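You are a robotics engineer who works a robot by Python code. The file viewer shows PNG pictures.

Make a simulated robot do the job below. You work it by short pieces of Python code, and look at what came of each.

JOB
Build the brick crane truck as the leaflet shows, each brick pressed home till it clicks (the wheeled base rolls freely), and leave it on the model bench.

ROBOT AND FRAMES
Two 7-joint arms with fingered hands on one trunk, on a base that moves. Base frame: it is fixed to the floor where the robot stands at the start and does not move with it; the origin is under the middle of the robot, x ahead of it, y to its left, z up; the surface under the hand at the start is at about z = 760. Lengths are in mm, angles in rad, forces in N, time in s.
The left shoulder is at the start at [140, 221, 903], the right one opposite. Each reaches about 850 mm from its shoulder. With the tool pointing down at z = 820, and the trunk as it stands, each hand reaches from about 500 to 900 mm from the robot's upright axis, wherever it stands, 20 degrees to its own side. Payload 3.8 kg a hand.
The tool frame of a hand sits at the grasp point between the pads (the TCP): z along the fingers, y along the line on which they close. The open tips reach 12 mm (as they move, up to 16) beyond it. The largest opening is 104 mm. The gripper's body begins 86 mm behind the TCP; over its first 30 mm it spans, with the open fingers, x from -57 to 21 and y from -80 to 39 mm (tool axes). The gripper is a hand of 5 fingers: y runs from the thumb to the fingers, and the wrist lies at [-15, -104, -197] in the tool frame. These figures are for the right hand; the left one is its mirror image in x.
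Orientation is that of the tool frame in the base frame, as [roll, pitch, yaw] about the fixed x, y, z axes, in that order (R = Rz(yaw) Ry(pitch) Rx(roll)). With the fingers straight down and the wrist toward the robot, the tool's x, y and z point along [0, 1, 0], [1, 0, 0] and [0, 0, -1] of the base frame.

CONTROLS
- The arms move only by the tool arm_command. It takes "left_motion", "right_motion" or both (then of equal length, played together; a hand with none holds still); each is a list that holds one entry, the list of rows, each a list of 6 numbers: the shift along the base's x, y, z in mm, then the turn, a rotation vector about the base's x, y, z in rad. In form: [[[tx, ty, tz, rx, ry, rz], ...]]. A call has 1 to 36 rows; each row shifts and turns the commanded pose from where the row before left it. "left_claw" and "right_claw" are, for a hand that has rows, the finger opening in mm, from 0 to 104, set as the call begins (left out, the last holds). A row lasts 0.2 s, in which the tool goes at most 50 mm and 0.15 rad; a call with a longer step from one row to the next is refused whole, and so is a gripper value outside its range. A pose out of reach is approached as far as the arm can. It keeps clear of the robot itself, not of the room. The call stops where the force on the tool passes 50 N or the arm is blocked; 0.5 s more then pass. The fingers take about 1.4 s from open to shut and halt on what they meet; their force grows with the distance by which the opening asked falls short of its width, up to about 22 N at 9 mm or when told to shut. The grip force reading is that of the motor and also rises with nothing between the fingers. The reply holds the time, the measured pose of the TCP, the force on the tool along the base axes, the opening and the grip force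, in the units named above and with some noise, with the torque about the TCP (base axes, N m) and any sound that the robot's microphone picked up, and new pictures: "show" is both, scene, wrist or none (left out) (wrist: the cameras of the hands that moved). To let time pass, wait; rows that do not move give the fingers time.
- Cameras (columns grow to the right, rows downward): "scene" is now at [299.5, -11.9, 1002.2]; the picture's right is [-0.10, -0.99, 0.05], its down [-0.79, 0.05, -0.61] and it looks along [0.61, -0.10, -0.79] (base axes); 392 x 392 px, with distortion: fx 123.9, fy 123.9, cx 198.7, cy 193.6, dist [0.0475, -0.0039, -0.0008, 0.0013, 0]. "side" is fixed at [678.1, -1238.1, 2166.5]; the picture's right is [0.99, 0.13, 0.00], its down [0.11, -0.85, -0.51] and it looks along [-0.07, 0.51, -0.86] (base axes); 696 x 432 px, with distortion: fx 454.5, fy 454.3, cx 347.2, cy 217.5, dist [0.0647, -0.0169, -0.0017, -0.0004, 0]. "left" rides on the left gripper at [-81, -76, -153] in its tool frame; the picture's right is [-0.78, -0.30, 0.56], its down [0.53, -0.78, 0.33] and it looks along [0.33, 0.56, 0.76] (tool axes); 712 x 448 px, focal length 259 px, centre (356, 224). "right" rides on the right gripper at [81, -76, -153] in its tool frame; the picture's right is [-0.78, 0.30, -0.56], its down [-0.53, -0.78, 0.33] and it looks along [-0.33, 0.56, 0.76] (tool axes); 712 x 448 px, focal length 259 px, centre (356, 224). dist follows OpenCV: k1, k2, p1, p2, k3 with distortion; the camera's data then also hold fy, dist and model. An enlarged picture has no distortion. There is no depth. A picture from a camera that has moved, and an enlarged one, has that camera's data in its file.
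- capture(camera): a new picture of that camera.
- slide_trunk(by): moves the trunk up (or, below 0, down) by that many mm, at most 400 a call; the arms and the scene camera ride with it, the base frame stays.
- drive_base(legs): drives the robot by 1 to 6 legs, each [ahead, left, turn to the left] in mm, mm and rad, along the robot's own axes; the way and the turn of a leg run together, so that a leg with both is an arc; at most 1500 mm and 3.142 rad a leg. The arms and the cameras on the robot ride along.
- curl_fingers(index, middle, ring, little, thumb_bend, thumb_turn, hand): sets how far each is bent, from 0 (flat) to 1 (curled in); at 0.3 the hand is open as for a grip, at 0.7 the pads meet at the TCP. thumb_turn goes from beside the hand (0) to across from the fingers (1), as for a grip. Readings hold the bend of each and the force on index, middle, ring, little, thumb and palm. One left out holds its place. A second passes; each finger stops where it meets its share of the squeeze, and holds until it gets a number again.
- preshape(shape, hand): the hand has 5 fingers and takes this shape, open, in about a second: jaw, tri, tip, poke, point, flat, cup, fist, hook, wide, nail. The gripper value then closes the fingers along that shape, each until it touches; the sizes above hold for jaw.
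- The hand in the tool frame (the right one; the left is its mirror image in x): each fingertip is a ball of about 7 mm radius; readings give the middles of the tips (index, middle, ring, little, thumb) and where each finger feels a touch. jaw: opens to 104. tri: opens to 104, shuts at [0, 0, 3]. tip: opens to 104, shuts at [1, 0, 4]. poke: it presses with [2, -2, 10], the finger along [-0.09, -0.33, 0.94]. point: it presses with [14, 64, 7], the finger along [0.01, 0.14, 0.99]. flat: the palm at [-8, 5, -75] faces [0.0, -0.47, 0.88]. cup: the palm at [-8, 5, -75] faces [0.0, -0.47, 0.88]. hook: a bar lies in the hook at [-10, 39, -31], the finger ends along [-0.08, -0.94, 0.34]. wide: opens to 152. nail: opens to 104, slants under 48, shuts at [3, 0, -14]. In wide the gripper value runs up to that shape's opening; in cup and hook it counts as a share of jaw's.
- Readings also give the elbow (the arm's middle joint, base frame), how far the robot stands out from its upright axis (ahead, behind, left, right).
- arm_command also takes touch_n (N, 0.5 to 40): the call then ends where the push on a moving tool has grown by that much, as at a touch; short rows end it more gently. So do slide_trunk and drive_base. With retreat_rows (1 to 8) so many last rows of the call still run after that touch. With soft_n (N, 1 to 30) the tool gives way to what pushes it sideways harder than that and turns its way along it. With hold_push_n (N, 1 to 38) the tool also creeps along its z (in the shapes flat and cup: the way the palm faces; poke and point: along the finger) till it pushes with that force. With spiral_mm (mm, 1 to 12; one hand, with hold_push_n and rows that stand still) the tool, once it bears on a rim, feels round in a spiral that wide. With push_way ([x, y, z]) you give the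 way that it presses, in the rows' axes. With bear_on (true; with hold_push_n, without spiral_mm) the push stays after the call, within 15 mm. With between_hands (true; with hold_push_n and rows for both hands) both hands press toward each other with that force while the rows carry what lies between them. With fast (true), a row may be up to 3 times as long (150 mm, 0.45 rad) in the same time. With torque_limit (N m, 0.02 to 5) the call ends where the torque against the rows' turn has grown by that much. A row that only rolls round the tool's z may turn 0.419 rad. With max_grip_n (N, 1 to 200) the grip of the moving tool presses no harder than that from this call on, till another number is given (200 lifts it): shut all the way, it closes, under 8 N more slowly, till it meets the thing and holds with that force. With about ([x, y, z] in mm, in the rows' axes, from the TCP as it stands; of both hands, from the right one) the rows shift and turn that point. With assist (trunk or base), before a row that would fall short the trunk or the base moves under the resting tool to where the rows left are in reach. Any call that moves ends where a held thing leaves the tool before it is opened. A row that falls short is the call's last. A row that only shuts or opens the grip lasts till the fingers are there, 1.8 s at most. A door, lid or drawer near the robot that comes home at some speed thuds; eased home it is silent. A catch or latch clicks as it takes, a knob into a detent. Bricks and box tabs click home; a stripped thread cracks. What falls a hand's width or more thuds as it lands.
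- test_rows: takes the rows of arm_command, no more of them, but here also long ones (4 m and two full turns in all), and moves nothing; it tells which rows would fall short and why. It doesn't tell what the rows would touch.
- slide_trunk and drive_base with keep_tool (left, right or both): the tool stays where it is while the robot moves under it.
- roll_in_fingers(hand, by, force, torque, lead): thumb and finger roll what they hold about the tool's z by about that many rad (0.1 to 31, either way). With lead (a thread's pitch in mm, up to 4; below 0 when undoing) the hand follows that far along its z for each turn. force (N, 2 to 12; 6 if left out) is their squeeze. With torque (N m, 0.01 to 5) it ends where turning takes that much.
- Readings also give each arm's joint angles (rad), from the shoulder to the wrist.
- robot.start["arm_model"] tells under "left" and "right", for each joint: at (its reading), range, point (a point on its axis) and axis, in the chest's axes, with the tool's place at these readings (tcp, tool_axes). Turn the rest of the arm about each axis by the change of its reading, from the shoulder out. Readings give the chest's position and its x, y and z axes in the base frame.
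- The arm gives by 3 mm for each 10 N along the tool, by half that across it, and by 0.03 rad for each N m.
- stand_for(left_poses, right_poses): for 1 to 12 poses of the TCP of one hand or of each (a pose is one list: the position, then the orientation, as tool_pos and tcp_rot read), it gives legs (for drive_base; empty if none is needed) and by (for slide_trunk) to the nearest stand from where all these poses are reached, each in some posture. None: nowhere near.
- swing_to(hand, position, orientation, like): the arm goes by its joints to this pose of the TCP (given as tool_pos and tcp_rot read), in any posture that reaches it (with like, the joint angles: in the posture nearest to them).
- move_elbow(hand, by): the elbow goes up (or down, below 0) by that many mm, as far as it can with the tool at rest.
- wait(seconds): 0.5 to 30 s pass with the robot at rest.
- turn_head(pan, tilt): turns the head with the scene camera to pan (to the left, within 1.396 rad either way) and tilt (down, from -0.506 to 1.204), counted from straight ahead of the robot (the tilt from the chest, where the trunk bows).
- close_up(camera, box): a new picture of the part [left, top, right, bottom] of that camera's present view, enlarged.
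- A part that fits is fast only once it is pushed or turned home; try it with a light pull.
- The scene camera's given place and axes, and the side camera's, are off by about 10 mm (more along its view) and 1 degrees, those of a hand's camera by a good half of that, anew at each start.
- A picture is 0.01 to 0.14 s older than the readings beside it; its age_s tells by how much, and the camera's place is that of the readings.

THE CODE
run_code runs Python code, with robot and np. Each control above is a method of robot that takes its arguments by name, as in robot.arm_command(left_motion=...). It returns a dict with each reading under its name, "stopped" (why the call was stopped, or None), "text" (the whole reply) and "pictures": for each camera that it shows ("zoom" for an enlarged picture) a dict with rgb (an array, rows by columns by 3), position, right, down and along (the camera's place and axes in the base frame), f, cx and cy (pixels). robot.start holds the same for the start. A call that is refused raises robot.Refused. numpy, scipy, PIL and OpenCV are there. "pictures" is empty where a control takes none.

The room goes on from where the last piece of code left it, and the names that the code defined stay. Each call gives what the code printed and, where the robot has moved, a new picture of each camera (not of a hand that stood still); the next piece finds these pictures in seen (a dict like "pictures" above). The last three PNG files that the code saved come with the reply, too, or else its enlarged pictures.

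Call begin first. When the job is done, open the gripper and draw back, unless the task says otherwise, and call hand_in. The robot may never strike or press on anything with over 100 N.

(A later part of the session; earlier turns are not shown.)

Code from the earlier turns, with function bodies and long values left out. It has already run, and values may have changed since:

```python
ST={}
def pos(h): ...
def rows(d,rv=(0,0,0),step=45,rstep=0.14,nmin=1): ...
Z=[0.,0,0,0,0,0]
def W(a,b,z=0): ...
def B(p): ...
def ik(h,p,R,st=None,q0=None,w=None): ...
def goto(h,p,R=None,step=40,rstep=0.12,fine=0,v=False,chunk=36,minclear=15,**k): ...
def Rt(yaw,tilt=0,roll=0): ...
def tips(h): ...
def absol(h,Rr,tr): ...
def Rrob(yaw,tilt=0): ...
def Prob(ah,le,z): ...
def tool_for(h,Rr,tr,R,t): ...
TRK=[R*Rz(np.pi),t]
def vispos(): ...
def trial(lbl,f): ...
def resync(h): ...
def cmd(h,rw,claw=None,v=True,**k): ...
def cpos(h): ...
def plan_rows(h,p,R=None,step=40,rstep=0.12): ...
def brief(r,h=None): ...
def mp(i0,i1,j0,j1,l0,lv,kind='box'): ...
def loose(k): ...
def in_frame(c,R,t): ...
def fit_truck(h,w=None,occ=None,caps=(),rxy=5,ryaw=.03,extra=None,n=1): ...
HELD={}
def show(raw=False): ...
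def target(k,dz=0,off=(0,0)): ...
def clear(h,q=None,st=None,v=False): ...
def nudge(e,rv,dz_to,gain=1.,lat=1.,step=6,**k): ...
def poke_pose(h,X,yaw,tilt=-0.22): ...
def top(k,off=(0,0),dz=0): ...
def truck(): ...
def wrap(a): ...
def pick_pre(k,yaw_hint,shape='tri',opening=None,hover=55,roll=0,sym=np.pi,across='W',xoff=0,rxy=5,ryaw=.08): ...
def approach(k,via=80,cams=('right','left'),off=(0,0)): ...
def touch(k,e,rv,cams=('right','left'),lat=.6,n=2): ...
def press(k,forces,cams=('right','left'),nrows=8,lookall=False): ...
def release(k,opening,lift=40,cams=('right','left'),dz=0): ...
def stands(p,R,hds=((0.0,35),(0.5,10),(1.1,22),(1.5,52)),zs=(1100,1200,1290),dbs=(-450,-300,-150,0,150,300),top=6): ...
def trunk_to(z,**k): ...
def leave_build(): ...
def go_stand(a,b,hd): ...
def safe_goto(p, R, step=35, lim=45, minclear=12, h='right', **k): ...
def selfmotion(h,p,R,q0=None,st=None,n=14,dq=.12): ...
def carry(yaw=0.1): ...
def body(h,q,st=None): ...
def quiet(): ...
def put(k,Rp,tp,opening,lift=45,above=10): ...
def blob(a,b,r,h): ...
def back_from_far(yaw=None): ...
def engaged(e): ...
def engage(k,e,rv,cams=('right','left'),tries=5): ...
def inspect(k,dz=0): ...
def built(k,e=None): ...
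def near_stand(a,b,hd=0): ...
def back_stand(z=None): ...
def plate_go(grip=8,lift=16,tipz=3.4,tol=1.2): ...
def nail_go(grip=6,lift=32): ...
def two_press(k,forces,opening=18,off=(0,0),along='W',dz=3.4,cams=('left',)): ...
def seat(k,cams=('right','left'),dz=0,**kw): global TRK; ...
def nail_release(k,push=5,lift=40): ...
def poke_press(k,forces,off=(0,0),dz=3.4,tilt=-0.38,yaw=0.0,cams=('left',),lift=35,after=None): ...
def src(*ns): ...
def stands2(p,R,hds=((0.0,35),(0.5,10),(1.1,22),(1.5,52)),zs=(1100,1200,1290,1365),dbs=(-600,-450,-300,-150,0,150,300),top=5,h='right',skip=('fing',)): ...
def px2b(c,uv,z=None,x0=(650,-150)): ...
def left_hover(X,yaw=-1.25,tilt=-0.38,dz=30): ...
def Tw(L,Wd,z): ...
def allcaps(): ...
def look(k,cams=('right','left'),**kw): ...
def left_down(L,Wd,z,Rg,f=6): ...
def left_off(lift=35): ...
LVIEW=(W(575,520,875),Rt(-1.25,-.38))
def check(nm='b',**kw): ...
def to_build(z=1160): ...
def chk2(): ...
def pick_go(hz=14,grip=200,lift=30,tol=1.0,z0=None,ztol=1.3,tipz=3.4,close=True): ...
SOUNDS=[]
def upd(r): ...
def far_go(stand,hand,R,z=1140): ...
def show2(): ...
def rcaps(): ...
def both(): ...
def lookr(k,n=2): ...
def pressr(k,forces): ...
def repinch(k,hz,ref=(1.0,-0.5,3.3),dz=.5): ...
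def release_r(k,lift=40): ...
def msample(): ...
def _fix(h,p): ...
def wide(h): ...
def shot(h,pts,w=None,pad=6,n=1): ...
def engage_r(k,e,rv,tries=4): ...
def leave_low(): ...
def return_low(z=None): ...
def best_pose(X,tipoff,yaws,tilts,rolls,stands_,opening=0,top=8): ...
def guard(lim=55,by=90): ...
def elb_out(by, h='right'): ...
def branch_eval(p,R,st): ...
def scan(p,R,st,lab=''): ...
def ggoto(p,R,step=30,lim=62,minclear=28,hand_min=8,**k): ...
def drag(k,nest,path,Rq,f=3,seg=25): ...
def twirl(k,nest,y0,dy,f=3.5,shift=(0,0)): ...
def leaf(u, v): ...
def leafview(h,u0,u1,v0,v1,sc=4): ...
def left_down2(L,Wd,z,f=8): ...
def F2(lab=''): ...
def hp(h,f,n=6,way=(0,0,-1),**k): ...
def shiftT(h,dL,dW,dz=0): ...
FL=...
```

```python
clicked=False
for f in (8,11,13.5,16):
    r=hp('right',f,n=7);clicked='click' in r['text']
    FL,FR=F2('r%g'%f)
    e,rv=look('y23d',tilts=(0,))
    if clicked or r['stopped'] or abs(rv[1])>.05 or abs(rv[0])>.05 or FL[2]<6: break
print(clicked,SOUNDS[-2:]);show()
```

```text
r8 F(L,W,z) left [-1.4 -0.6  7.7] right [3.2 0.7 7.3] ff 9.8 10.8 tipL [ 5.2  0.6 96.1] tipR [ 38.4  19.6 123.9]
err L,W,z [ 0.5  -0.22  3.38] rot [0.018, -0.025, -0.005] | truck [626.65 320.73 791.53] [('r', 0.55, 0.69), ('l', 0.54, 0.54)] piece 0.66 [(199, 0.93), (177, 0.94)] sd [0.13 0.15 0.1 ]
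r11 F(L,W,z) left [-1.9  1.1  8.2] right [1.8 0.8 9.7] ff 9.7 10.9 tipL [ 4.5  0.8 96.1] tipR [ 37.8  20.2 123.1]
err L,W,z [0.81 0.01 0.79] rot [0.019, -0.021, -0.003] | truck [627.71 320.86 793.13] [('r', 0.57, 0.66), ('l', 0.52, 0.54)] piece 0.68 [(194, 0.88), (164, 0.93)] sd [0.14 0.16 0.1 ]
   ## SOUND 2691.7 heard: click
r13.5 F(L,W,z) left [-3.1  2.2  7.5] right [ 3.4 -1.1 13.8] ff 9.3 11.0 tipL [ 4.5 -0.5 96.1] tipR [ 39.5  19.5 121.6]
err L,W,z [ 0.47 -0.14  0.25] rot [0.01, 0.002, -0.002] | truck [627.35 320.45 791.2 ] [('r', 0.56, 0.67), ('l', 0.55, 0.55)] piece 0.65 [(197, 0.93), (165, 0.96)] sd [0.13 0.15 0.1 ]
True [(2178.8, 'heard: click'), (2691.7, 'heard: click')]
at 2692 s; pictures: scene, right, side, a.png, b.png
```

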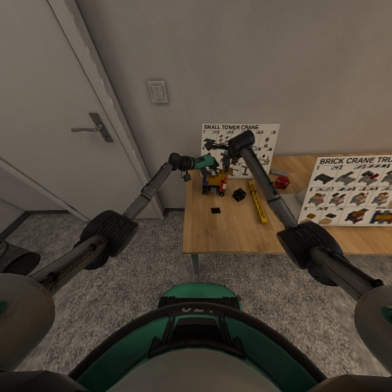

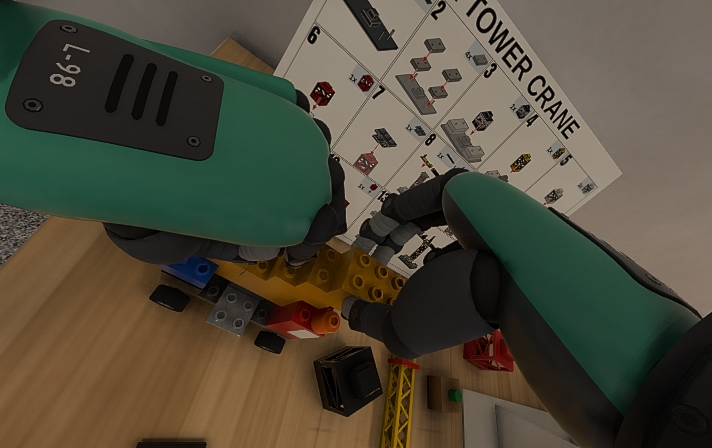

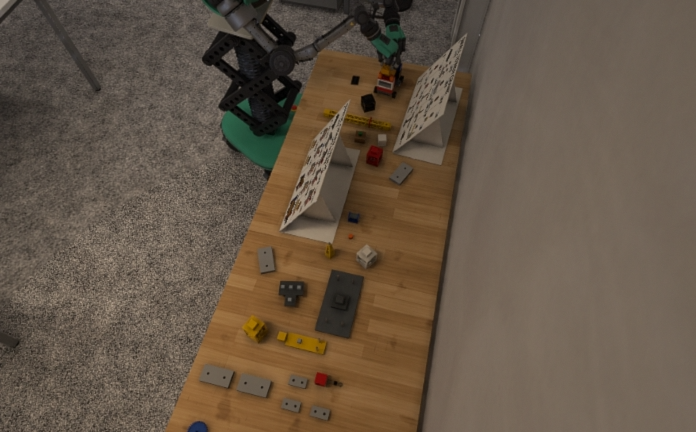

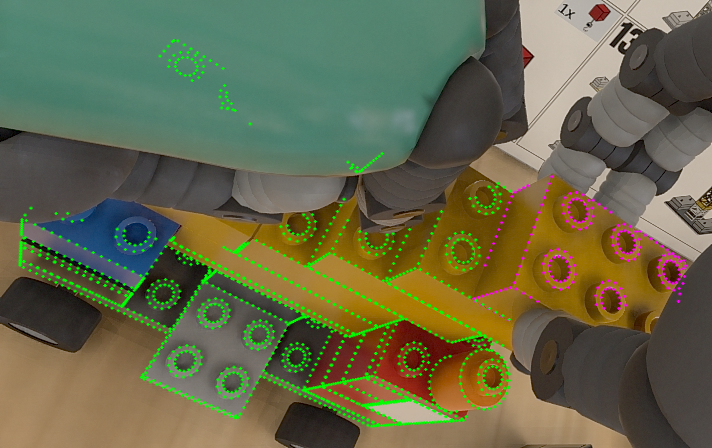

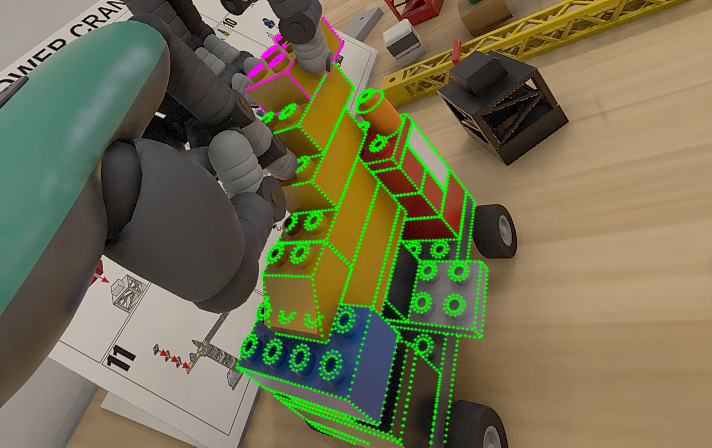

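```python
hp('right',6,n=5);hp('left',5,n=5);hp('right',2.5,n=5);F2('unloaded')
cmd('right',[Z],claw=31,v=False);cmd('right',[Z],claw=37,v=False);cmd('right',[Z],claw=48,v=False)
F2('open')
cmd('right',rows([0,0,40],step=8)+[Z]*2,v=False)
hp('left',1,n=6);F2('left light')
cmd('left',rows(np.array([0,0,24])+TRK[0].apply([-4,0,0]),step=5),v=False)
goto('left',pos('left')+W(-25,80,20),None,step=30)
goto('left',LVIEW[0]+[0,0,25],LVIEW[1],step=30,chunk=4)
e,rv=seat('y23d',rxy=7);show()
```

```text
unloaded F(L,W,z) left [-1.9 -0.5  5.7] right [2.  1.5 2.1] ff 8.0 11.6 tipL [ 5.6  0.7 96.4] tipR [ 37.4  18.9 122. ]
open F(L,W,z) left [-0.2 -0.8  6.6] right [-0.6  0.   0.4] ff 7.4 0.1 tipL [ 6.5  0.5 96. ] tipR [ 37.7  30.4 120.4]
left light F(L,W,z) left [ 0.6 -0.6  0.7] right [-0.5 -0.4 -0.3] ff 2.4 0.1 tipL [ 6.5  0.7 96.9] tipR [ 36.8  31.9 159.6]
err L,W,z [ 0.17 -0.35  0.41] rot [-0.001, 0.001, -0.002] | truck [626.38 319.66 791.83] [('r', 0.6, 0.73), ('l', 0.45, 0.51)] piece 0.7 [(242, 0.94), (270, 0.87)] sd [0.1  0.11 0.07]
at 2709 s; pictures: scene, right, left, side, a.png, b.png
```

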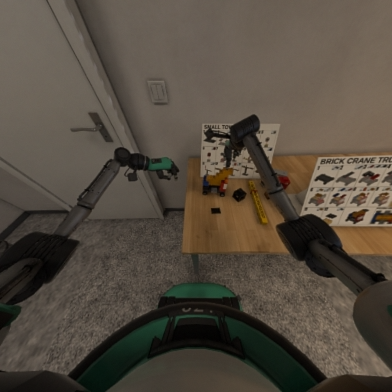

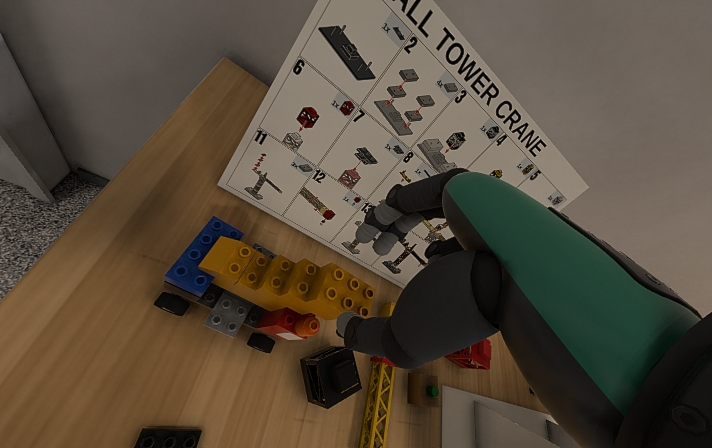

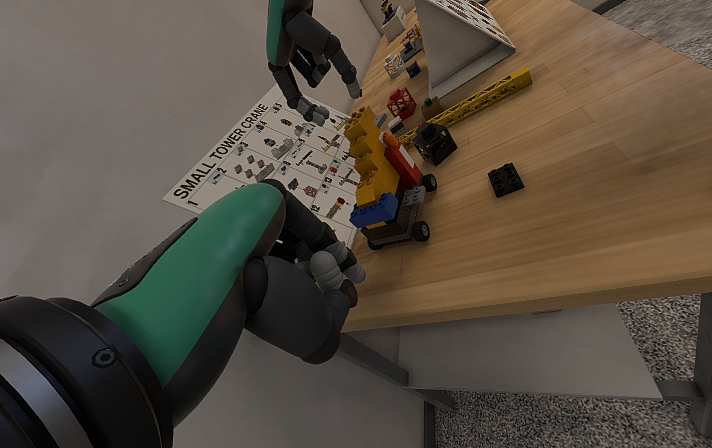

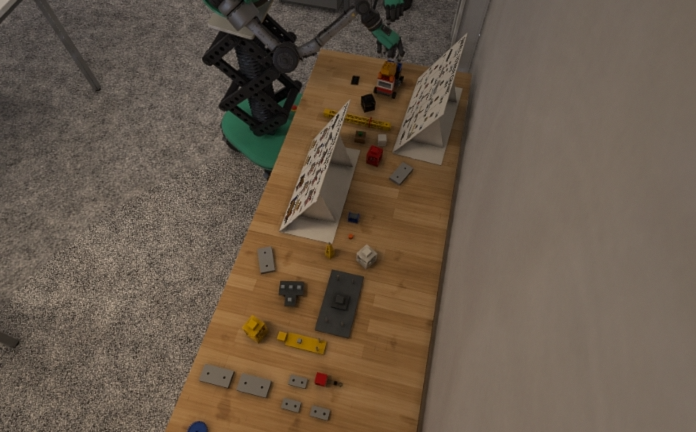

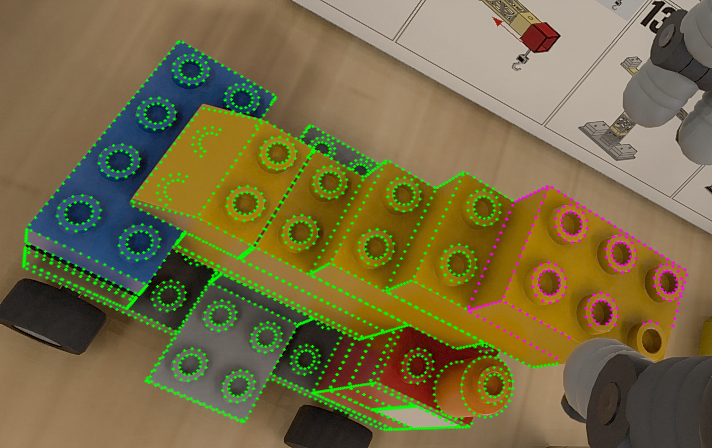

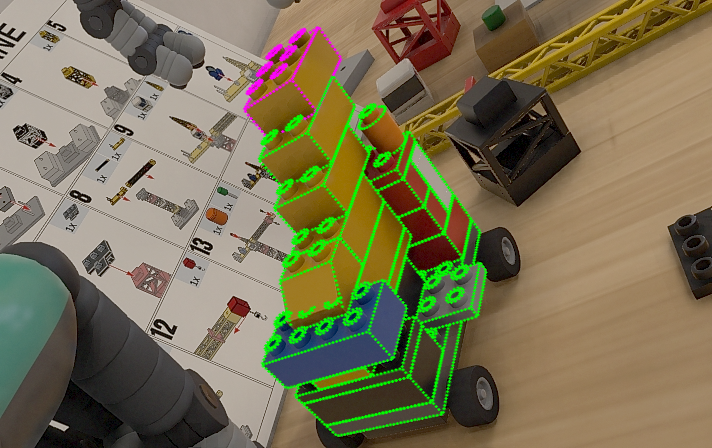

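```python
built('y23d',e);E_D=e.copy()
goto('right',pos('right')+[0,0,25],None,step=25)
ggoto(W(480,318,965),Rt(0.08),step=30)
upd(robot.preshape(shape='nail',hand='right'));cmd('right',[Z],claw=44,max_grip_n=200,v=False)
ggoto(W(481,321,850),Rt(0.08),step=30)
pick_pre('blkp23',0.08,'nail',hover=50,xoff=-3)
HELD['hz']=3
print(B(ST['left_elbow']),B(pos('left')))
```

```text
at [479.45 319.35 965.7 ] {'upper': 245, 'elbow': 220, 'fore': 169, 'wrist': 306, 'palm': 223, 'cam': 290, 'fing': 164} [0.668, 0.332, -0.531, 2.14, 0.293, -1.845, 0.595] [211. 107. 947.]
at [481.44 320.31 849.9 ] {'upper': 269, 'elbow': 244, 'fore': 141, 'wrist': 192, 'palm': 133, 'cam': 176, 'fing': 93} [0.45, 0.391, -0.607, 2.042, 0.164, -1.532, 0.634] [154.  91. 921.]
right at [481.4  321.42 814.8 ] err 1.57 0.0045 clear 76 q [0.4, 0.4, -0.627, 1.991, 0.127, -1.436, 0.644]
blkp23 [482.25 320.66 759.97] yaw 0.081 0.69 [(288, 0.98)] {'upper': 277, 'elbow': 252, 'fore': 131, 'wrist': 158, 'palm': 112, 'cam': 141, 'fing': 76}
[222.83 769.48 981.9 ] [574.77 519.8  899.5 ]
at 2721 s; pictures: scene, right, side, a.png
```

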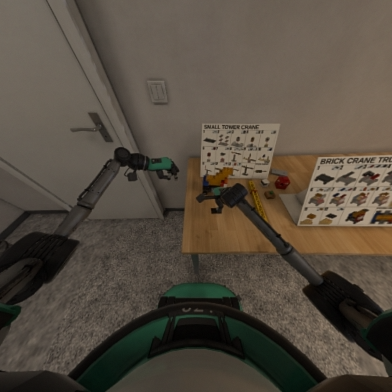

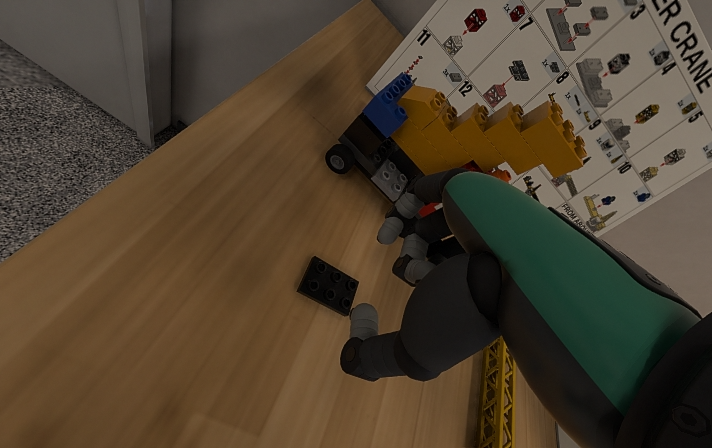

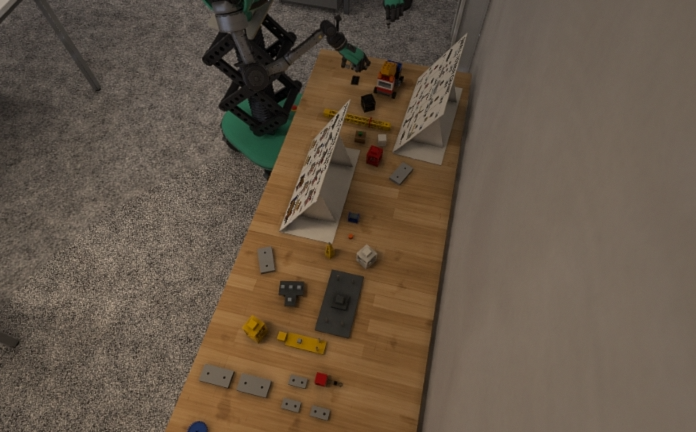

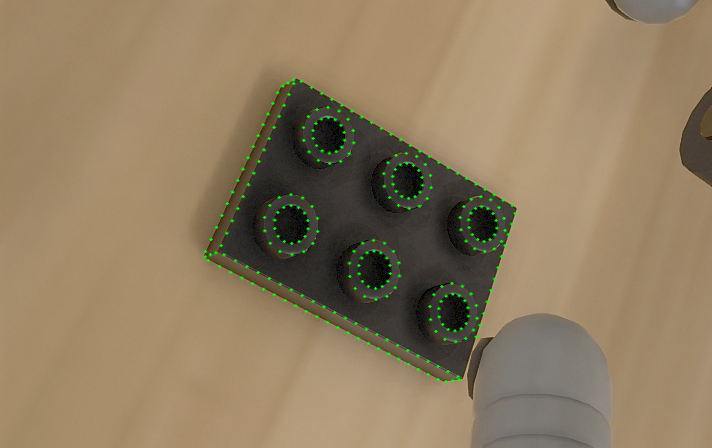

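```python
nail_go(lift=14)
chk2()
goto('right',pos('right')+W(-20,0,4),Rt(-0.1),step=20);upd(robot.wait(seconds=3));chk2()
goto('right',pos('right')+W(20,0,0),None,step=20);upd(robot.wait(seconds=3));chk2()
```

```text
at grasp: off [ 0.33 -0.13  0.34] [(258, 0.85)] 72
right t 2725.3 B [481.14 322.59 753.5 ] F [-0.9, 0.2, 5.7] M [-0.01, 0.08, -0.02] open 43.7 ff [0.9, 0.0, 0.0, 0.0, 4.0, 0.0] stop: 
right t 2727.6 B [480.73 322.64 753.7 ] F [-0.8, -0.7, 3.3] M [0.02, -0.02, -0.02] open 26.4 ff [6.3, 0.0, 0.0, 0.0, 6.6, 0.0] stop: 
right t 2728.5 B [481.59 321.44 766.3 ] F [0.2, -0.8, -0.3] M [0.02, -0.01, -0.03] open 25.5 ff [4.3, 0.0, 0.0, 0.0, 4.3, 0.0] stop: 
inhand sc 0.47 [(214, 0.87)] t_rel [-1.51 -2.28 -6.63] tilt(world) [-0.01  0.07] yaw -1.494 sd [0.39 0.41 0.58 0.01 0.01 0.01]
inhand sc 0.47 [(214, 0.87)] t_rel [-1.54 -2.25 -6.62] tilt(world) [-0.01  0.07] yaw -1.495 sd [0.38 0.4  0.58 0.01 0.01 0.01]
   rel rot [-3.13  0.07  0.01] [1.4, 19.3, -13.6] [0.8, -21.8, -15.7] 5.9 26.9
inhand sc 0.47 [(222, 0.91)] t_rel [-1.4  -1.75 -6.79] tilt(world) [0.03 0.07] yaw -1.666 sd [0.29 0.44 0.55 0.01 0.01 0.01]
   rel rot [ 3.13  0.08 -0.01] [1.4, 19.3, -13.6] [0.8, -21.8, -15.7] 6.4 27.6
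inhand sc 0.5 [(214, 0.87)] t_rel [-2.12 -2.24 -6.35] tilt(world) [0.02 0.1 ] yaw -1.617 sd [0.3  0.45 0.57 0.01 0.01 0.01]
   rel rot [ 3.08  0.1  -0.01] [1.4, 19.3, -13.6] [0.5, -21.1, -15.4] 6.0 26.8
at 2737 s; pictures: scene, right, side, b.png
```

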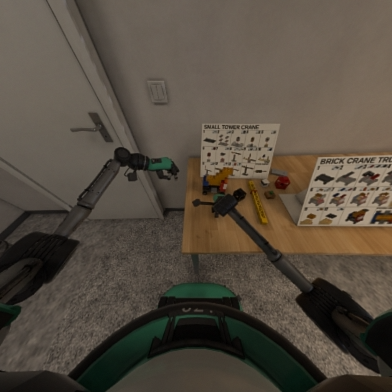

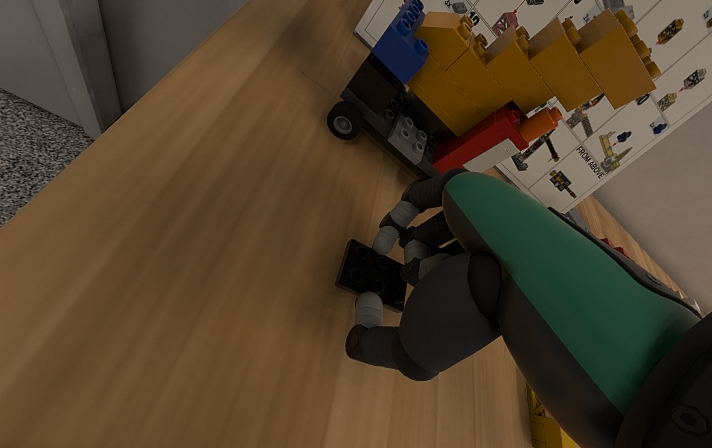

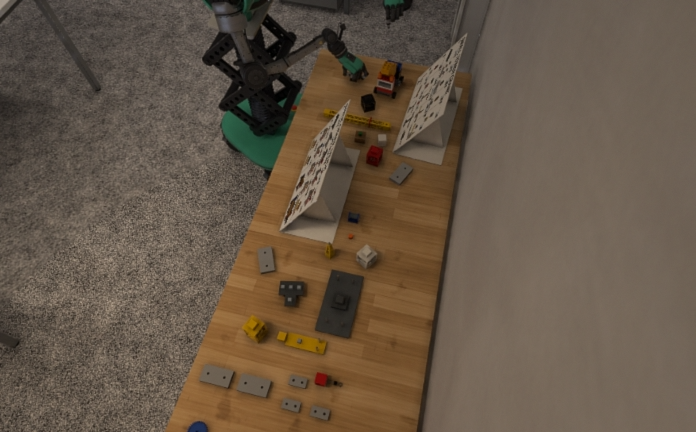

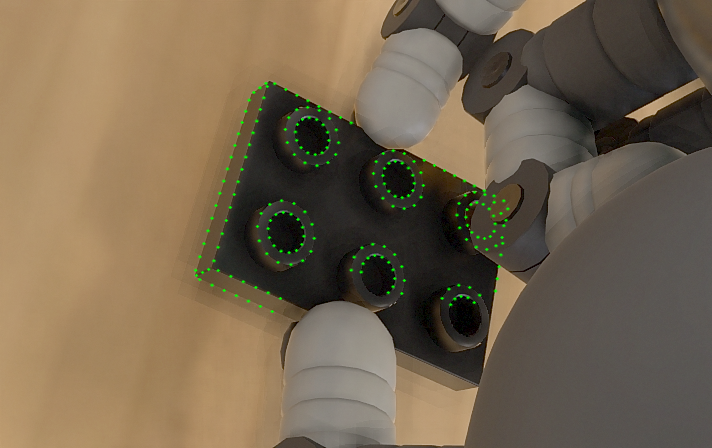

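```python
BIAS=np.array([0.1,-0.3,0.5]);k='blkp23'
goto('right',np.r_[pos('right')[:2],955],None,step=22)
chk2()
p,Rg=target(k,25)
goto('right',np.r_[p[:2],955],Rg,step=22)
goto('right',p,Rg,step=12);cmd('right',[Z]*2,v=False)
chk2()
e,rv=look(k,rxy=7);show();print(HELD['q'])
```

```text
inhand sc 0.46 [(223, 0.88)] t_rel [-1.89 -2.   -6.24] tilt(world) [0.01 0.16] yaw -1.657 sd [0.28 0.42 0.53 0.01 0.01 0.01]
   rel rot [3.12 0.16 0.02] [1.4, 19.3, -13.6] [1.8, -23.2, -15.9] 4.7 26.4
inhand sc 0.52 [(223, 0.87)] t_rel [-1.87 -2.23 -6.02] tilt(world) [0.   0.02] yaw -1.702 sd [0.27 0.32 0.55 0.01 0.01 0.01]
   rel rot [3.13 0.18 0.02] [1.4, 19.3, -13.6] [1.8, -23.2, -15.9] 4.8 26.4
err L,W,z [-0.52 -0.94 24.95] rot [0.001, -0.02, -0.002] | truck [627.14 318.7  791.32] [('r', 0.63, 0.69), ('l', 0.31, 0.44)] piece 0.56 [(223, 0.9), (194, 0.64)] sd [0.08 0.1  0.08]
0.77
at 2742 s; pictures: scene, right, side, a.png, b.png
```

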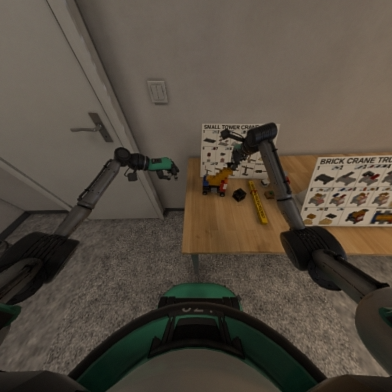

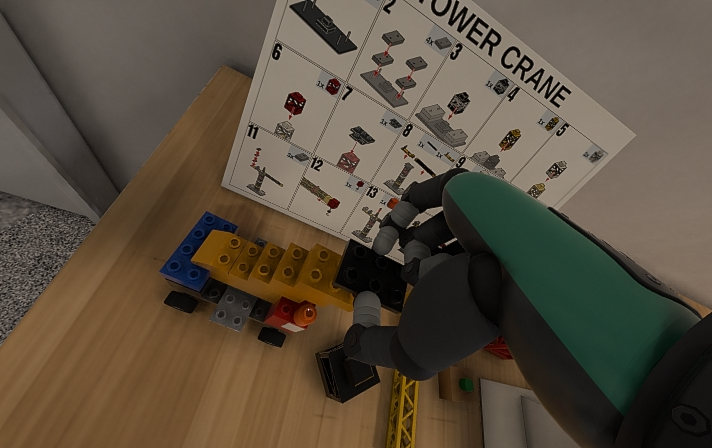

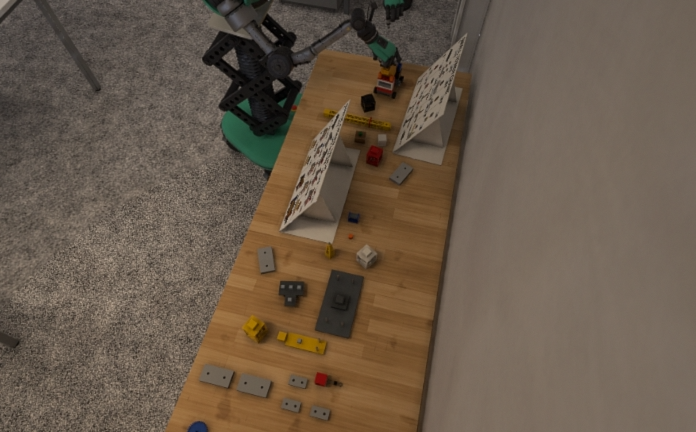

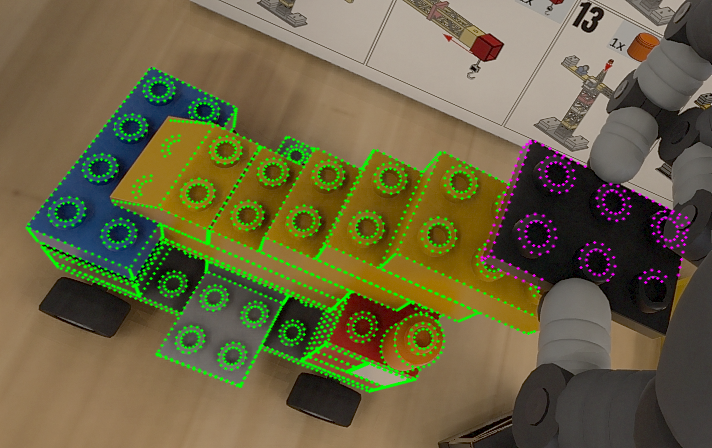

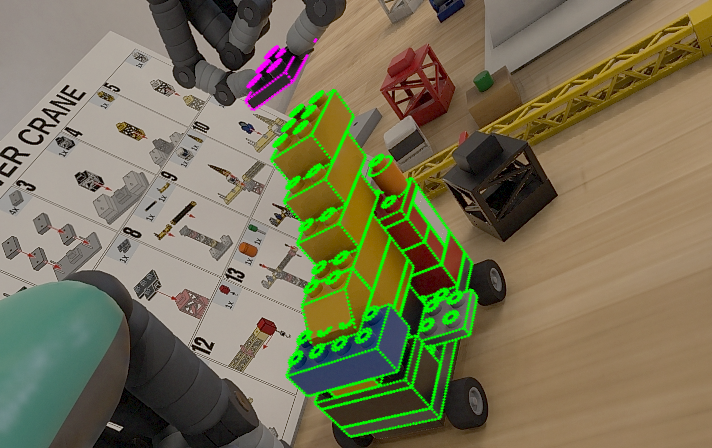

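```python
Rl=Rt(-1.25,-0.6);tipL=np.array(ST['left_fingertips'][0])
goto('left',Tw(-55,-10,140)-Rl.apply(tipL),Rl,step=25,chunk=3,v=True);cmd('left',[Z]*2,v=False)
e,rv=look(k)
nudge(e-BIAS*[1,1,0],rv,13);e,rv=look(k)
if HELD['q']>.6:
    nudge(e-BIAS*[1,1,0],rv,8,lat=.75);e,rv=look(k)
show();print(HELD['q'],ST['right_finger forces'],ST['right_opening'])
```

```text
left at [624.81 376.17 934.2 ] err 1.39 0.0074 clear 143 q [0.904, 0.206, -0.506, 1.162, 1.515, -1.025, -1.059]
err L,W,z [-0.43 -0.91 24.88] rot [0.003, -0.022, -0.002] | truck [627.27 318.7  791.27] [('r', 0.65, 0.7), ('l', 0.54, 0.48)] piece 0.56 [(222, 0.9), (191, 0.73)] sd [0.08 0.11 0.09]
err L,W,z [ 0.6   0.37 11.52] rot [-0.047, -0.014, 0.01] | truck [627.72 318.63 791.81] [('r', 0.68, 0.71), ('l', 0.53, 0.48)] piece 0.53 [(230, 0.9), (196, 0.76)] sd [0.08 0.1  0.08]
err L,W,z [0.52 0.06 7.76] rot [-0.003, -0.007, -0.0] | truck [627.45 319.55 791.5 ] [('r', 0.67, 0.72), ('l', 0.56, 0.51)] piece 0.58 [(229, 0.91), (199, 0.74)] sd [0.08 0.1  0.09]
0.825 [5.5, 0.0, 0.1, 0.0, 5.3, 0.1] 25.6
at 2748 s; pictures: scene, right, left, side, a.png, b.png
```

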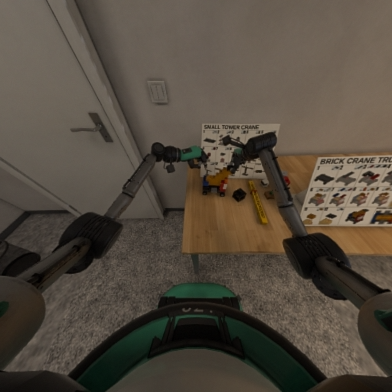

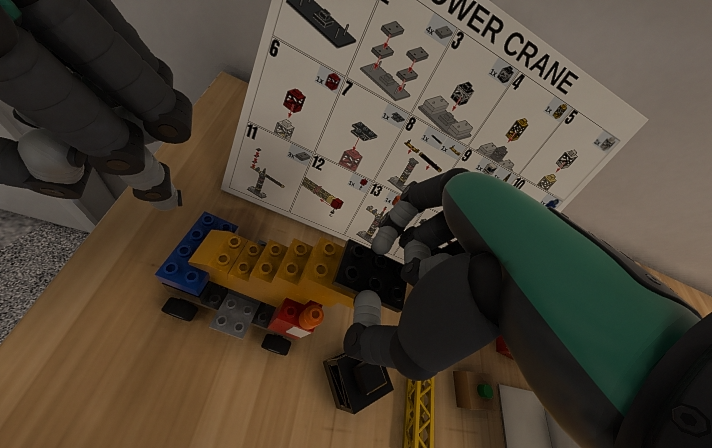

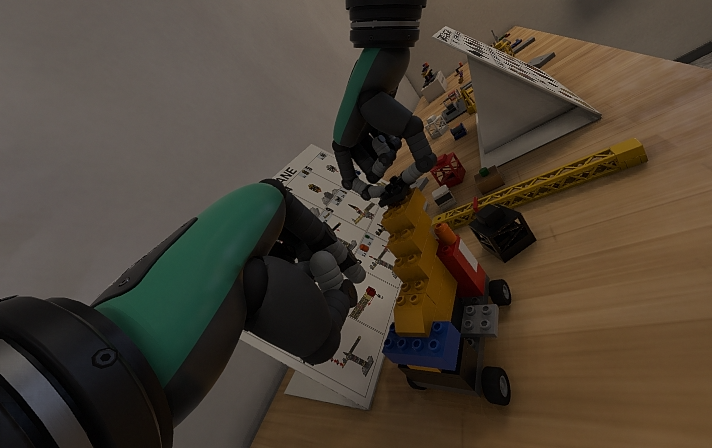

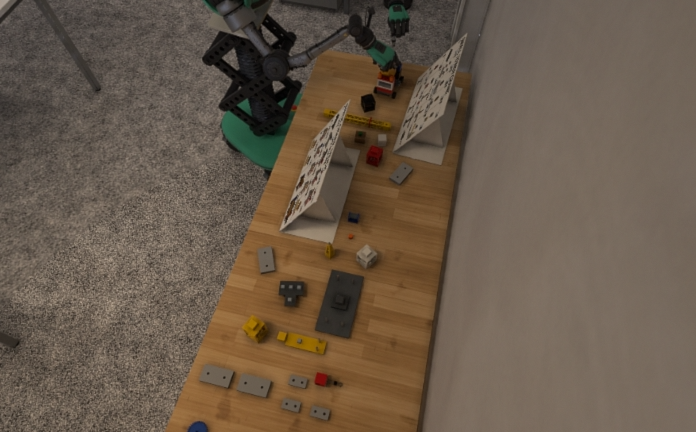

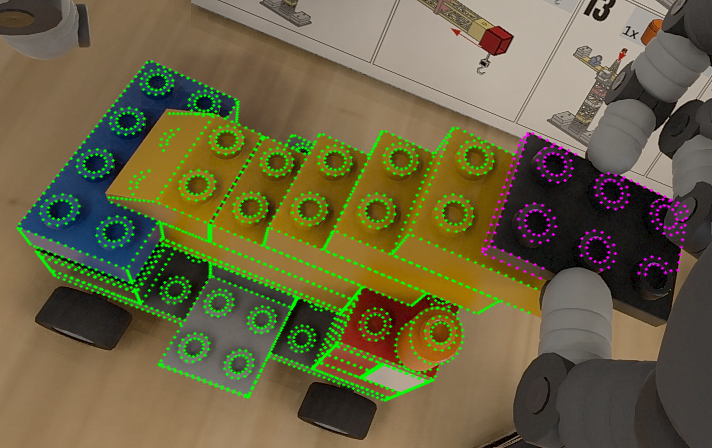

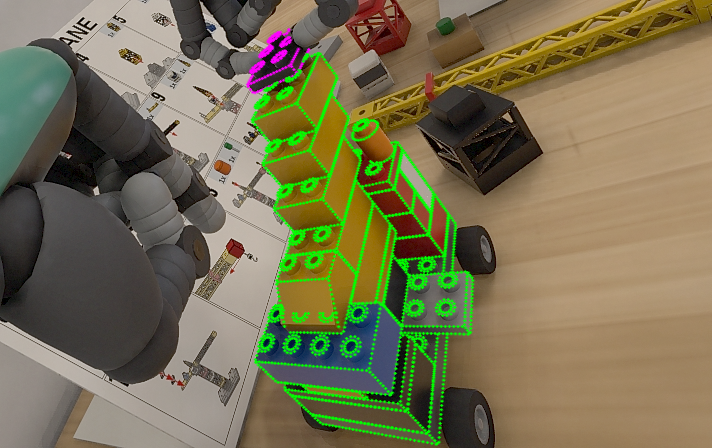

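```python
d=TRK[0].apply([-(e[0]-BIAS[0])*.7,-(e[1]-BIAS[1])*.7,-1.5])
cmd('right',[[float(x) for x in np.r_[d,0,0,0]],Z,Z],v=False);e,rv=look(k)
d=TRK[0].apply([-(e[0]-BIAS[0])*.6,-(e[1]-BIAS[1])*.6,0])
if np.linalg.norm(d)>.2: cmd('right',[[float(x) for x in np.r_[d[:2],-.3,0,0,0]]],v=False)
r=cmd('right',rows([0,0,-(e[2]-3.0)],step=.7)+[Z],touch_n=1.2)
e,rv=look(k);show();F2()
```

```text
err L,W,z [-0.47 -0.76  5.77] rot [-0.004, -0.008, 0.001] | truck [626.8  318.89 791.2 ] [('r', 0.64, 0.72), ('l', 0.57, 0.51)] piece 0.56 [(229, 0.9), (199, 0.78)] sd [0.08 0.1  0.09]
right t 2750.8 B [619.17 249.57 919.5 ] F [-0.3, -0.2, -0.3] M [-0.02, -0.01, 0.0] open 25.6 ff [5.4, 0.1, 0.0, 0.1, 5.6, 0.0] stop: stopped in row 5 (right hand): the force on the tool changed by as much as was asked; the commanded pose now lies on the row's line, as far along as the tool got
err L,W,z [ 0.23 -0.11  3.58] rot [-0.01, 0.023, -0.002] | truck [626.08 318.76 792.64] [('r', 0.71, 0.72), ('l', 0.56, 0.5)] piece 0.53 [(229, 0.9), (195, 0.81)] sd [0.08 0.1  0.09]
 F(L,W,z) left [-0.1 -0.  -0.1] right [-0.8  1.5  0.7] ff 0.1 6.0 tipL [-54.9  -8.8 139.9] tipR [ 69.8  21.5 141.3]
at 2751 s; pictures: scene, right, side, a.png, b.png
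```

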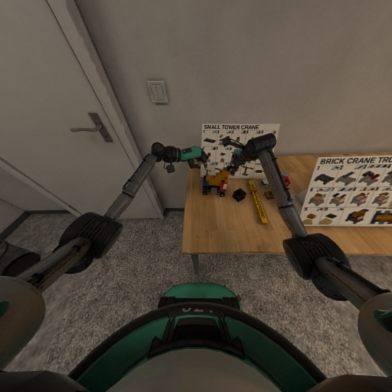

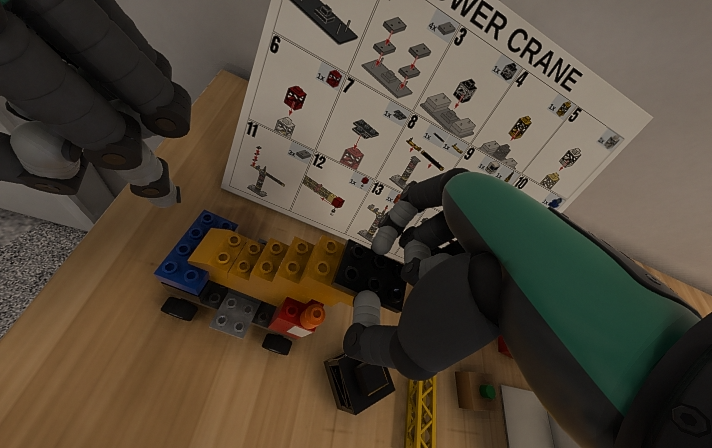

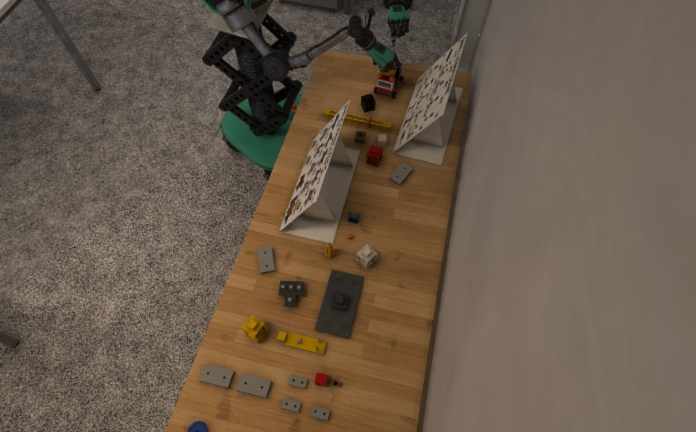

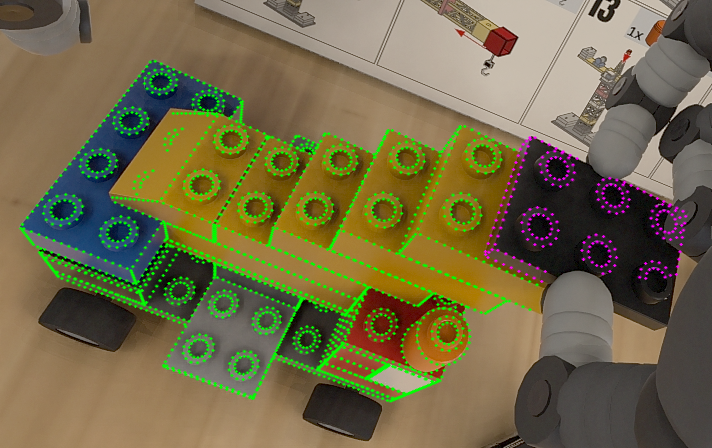

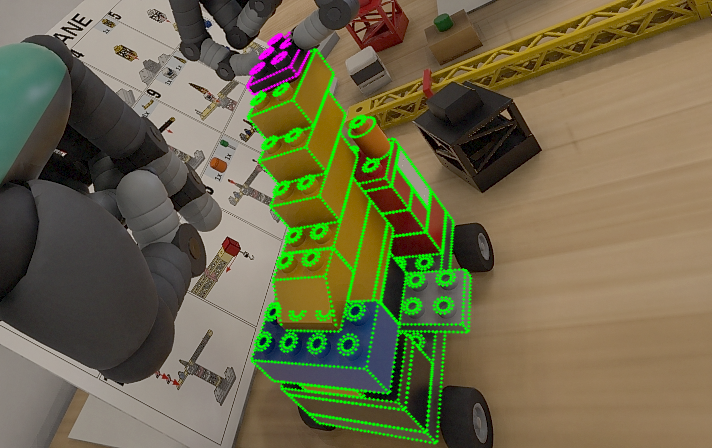

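```python
r=cmd('right',[Z],claw=29);e,rv=look(k,tilts=(0,))
r=cmd('right',[Z],claw=34);cmd('right',[Z]*3,v=False);e,rv=seat(k,dz=3.5,rxy=4);show()
```

```text
right t 2752.1 B [619.37 249.6  920.  ] F [0.5, -0.5, 0.2] M [-0.03, 0.02, 0.02] open 28.0 ff [0.1, 0.0, 0.1, 0.0, 0.1, 0.0] stop: 
err L,W,z [ 0.26 -0.11  3.84] rot [0.021, 0.007, -0.001] | truck [626.1  318.61 792.52] [('r', 0.71, 0.71), ('l', 0.54, 0.5)] piece 0.59 [(227, 0.9), (193, 0.74)] sd [0.08 0.11 0.09]
right t 2753.0 B [619.27 249.58 919.8 ] F [-0.3, -0.3, 0.0] M [-0.01, -0.03, -0.02] open 33.0 ff [0.0, 0.0, 0.0, 0.1, 0.0, 0.0] stop: 
err L,W,z [ 0.23 -0.12  3.84] rot [0.019, 0.006, -0.001] | truck [626.12 318.71 792.64] [('r', 0.71, 0.72), ('l', 0.55, 0.5)] piece 0.51 [(231, 0.87), (213, 0.77)] sd [0.08 0.1  0.09]
at 2754 s; pictures: scene, right, side, a.png, b.png
```

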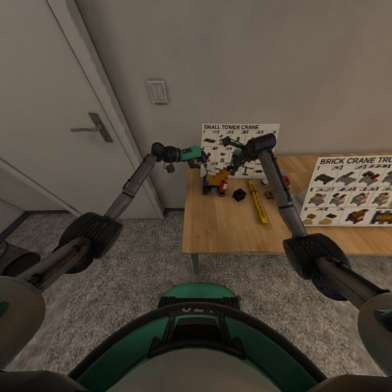

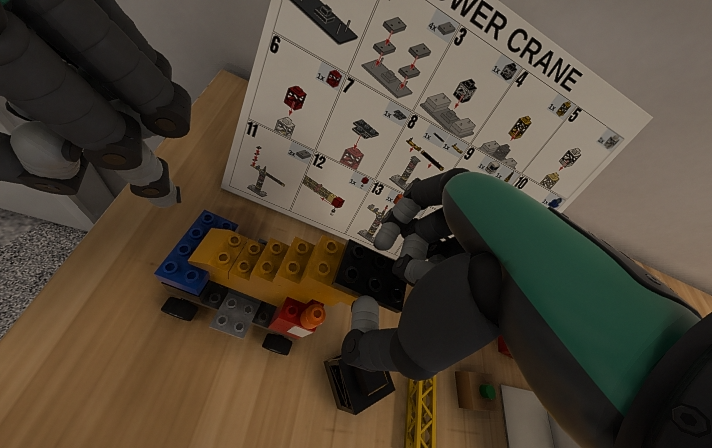

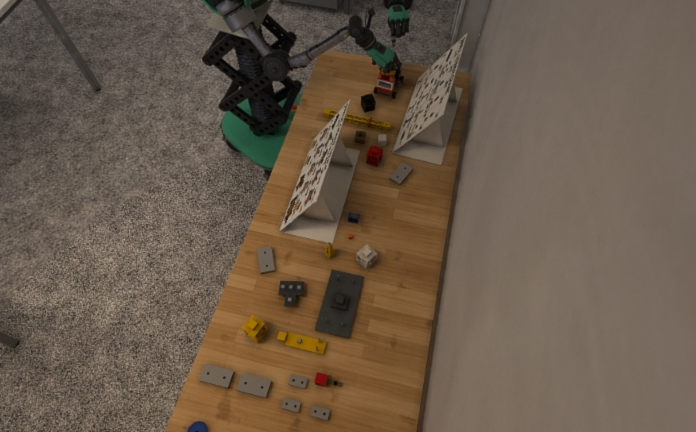

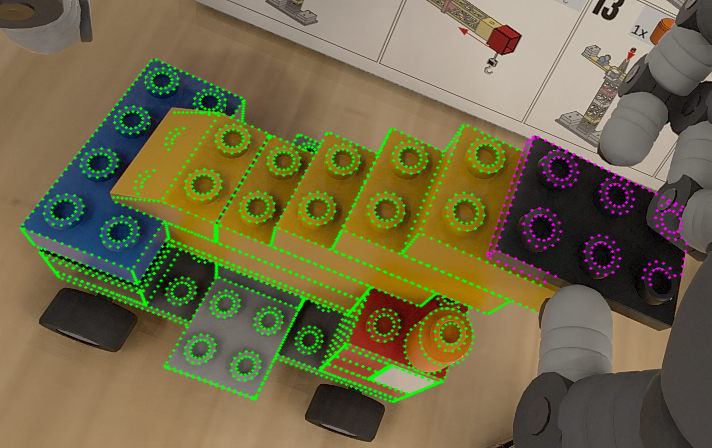

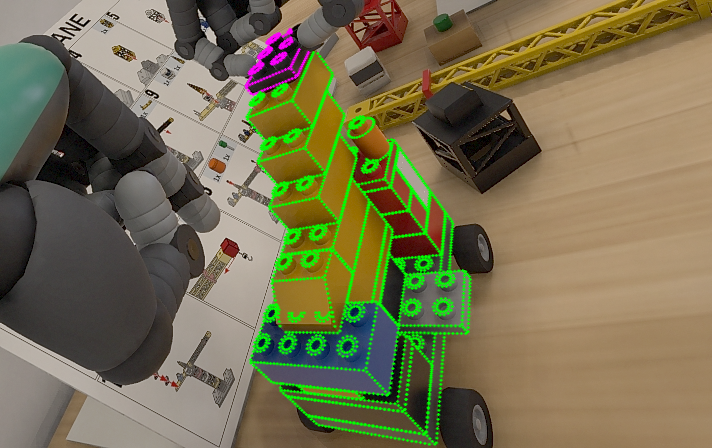

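```python
cmd('right',[Z],claw=42,v=False)
cmd('right',rows([0,0,10],step=3)+rows([0,0,50],step=10)+[Z]*2,v=False)
e,rv=seat(k,dz=3.8,rxy=5)
upd(robot.preshape(shape='poke',hand='right'))
tipR=np.array(ST['right_fingertips'][0]);print(tipR)
pl=Tw(7,0,98)-Rl.apply(tipL);ql,_=ik('left',pl,Rl,None,q0=ST['left_joint angles'])
for yaw in (-0.13,0.3,0.6,0.9,1.2):
    for tilt in (-.38,):
        Rr=Rt(yaw,tilt);pr=Tw(64,0,143)-Rr.apply(tipR);qr,er=ik('right',pr,Rr,None,q0=ST['right_joint angles'])
        BL=body('left',ql);BR=body('right',qr);dm={}
        for kl in ('palm','cam','wrist'):
            for kr in ('palm','cam','wrist'):
                dm[kl+'-'+kr]=int(np.linalg.norm(BL[kl][0][:,None]-BR[kr][0][None],axis=2).min()-BL[kl][1]-BR[kr][1])
        print(yaw,tilt,round(er,1),np.round(qr,2),sorted(dm.items(),key=lambda t:t[1])[:2],clear('right',qr,v=True))
```

```text
err L,W,z [ 0.15 -0.12  3.91] rot [0.022, 0.009, -0.001] | truck [626.77 318.57 792.65] [('r', 0.68, 0.72), ('l', 0.56, 0.49)] piece 0.73 [(237, 0.98), (267, 0.71)] sd [0.08 0.08 0.07]
[2.1 1.7 2.9]
-0.13 -0.38 0.0 [ 0.59  0.33 -0.47  1.85 -0.07 -1.28  0.65] [('cam-cam', 46), ('palm-cam', 72)] {'upper': 252, 'elbow': 227, 'fore': 139, 'wrist': 214, 'palm': 153, 'cam': 189, 'fing': 109}
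0.3 -0.38 0.0 [ 0.56  0.42 -0.32  1.82  0.46 -1.07  0.14] [('palm-palm', 89), ('cam-cam', 96)] {'upper': 251, 'elbow': 226, 'fore': 143, 'wrist': 189, 'palm': 150, 'cam': 212, 'fing': 108}
0.6 -0.38 0.0 [ 0.59  0.37 -0.18  1.69  0.82 -1.11 -0.35] [('palm-palm', 98), ('cam-cam', 137)] {'upper': 248, 'elbow': 223, 'fore': 144, 'wrist': 139, 'palm': 149, 'cam': 201, 'fing': 108}
0.9 -0.38 0.0 [ 0.7   0.29 -0.07  1.48  1.05 -1.31 -0.77] [('palm-palm', 104), ('palm-cam', 170)] {'upper': 241, 'elbow': 86, 'fore': 116, 'wrist': 98, 'palm': 114, 'cam': 166, 'fing': 108}
1.2 -0.38 0.0 [ 0.87  0.26 -0.05  1.18  1.19 -1.51 -1.09] [('palm-palm', 106), ('cam-palm', 185)] {'upper': 144, 'elbow': 119, 'fore': 93, 'wrist': 77, 'palm': 93, 'cam': 123, 'fing': 108}
at 2758 s; pictures: scene, right, side, 4747_zoom.png, 4749_zoom.png, 4750_zoom.png
```

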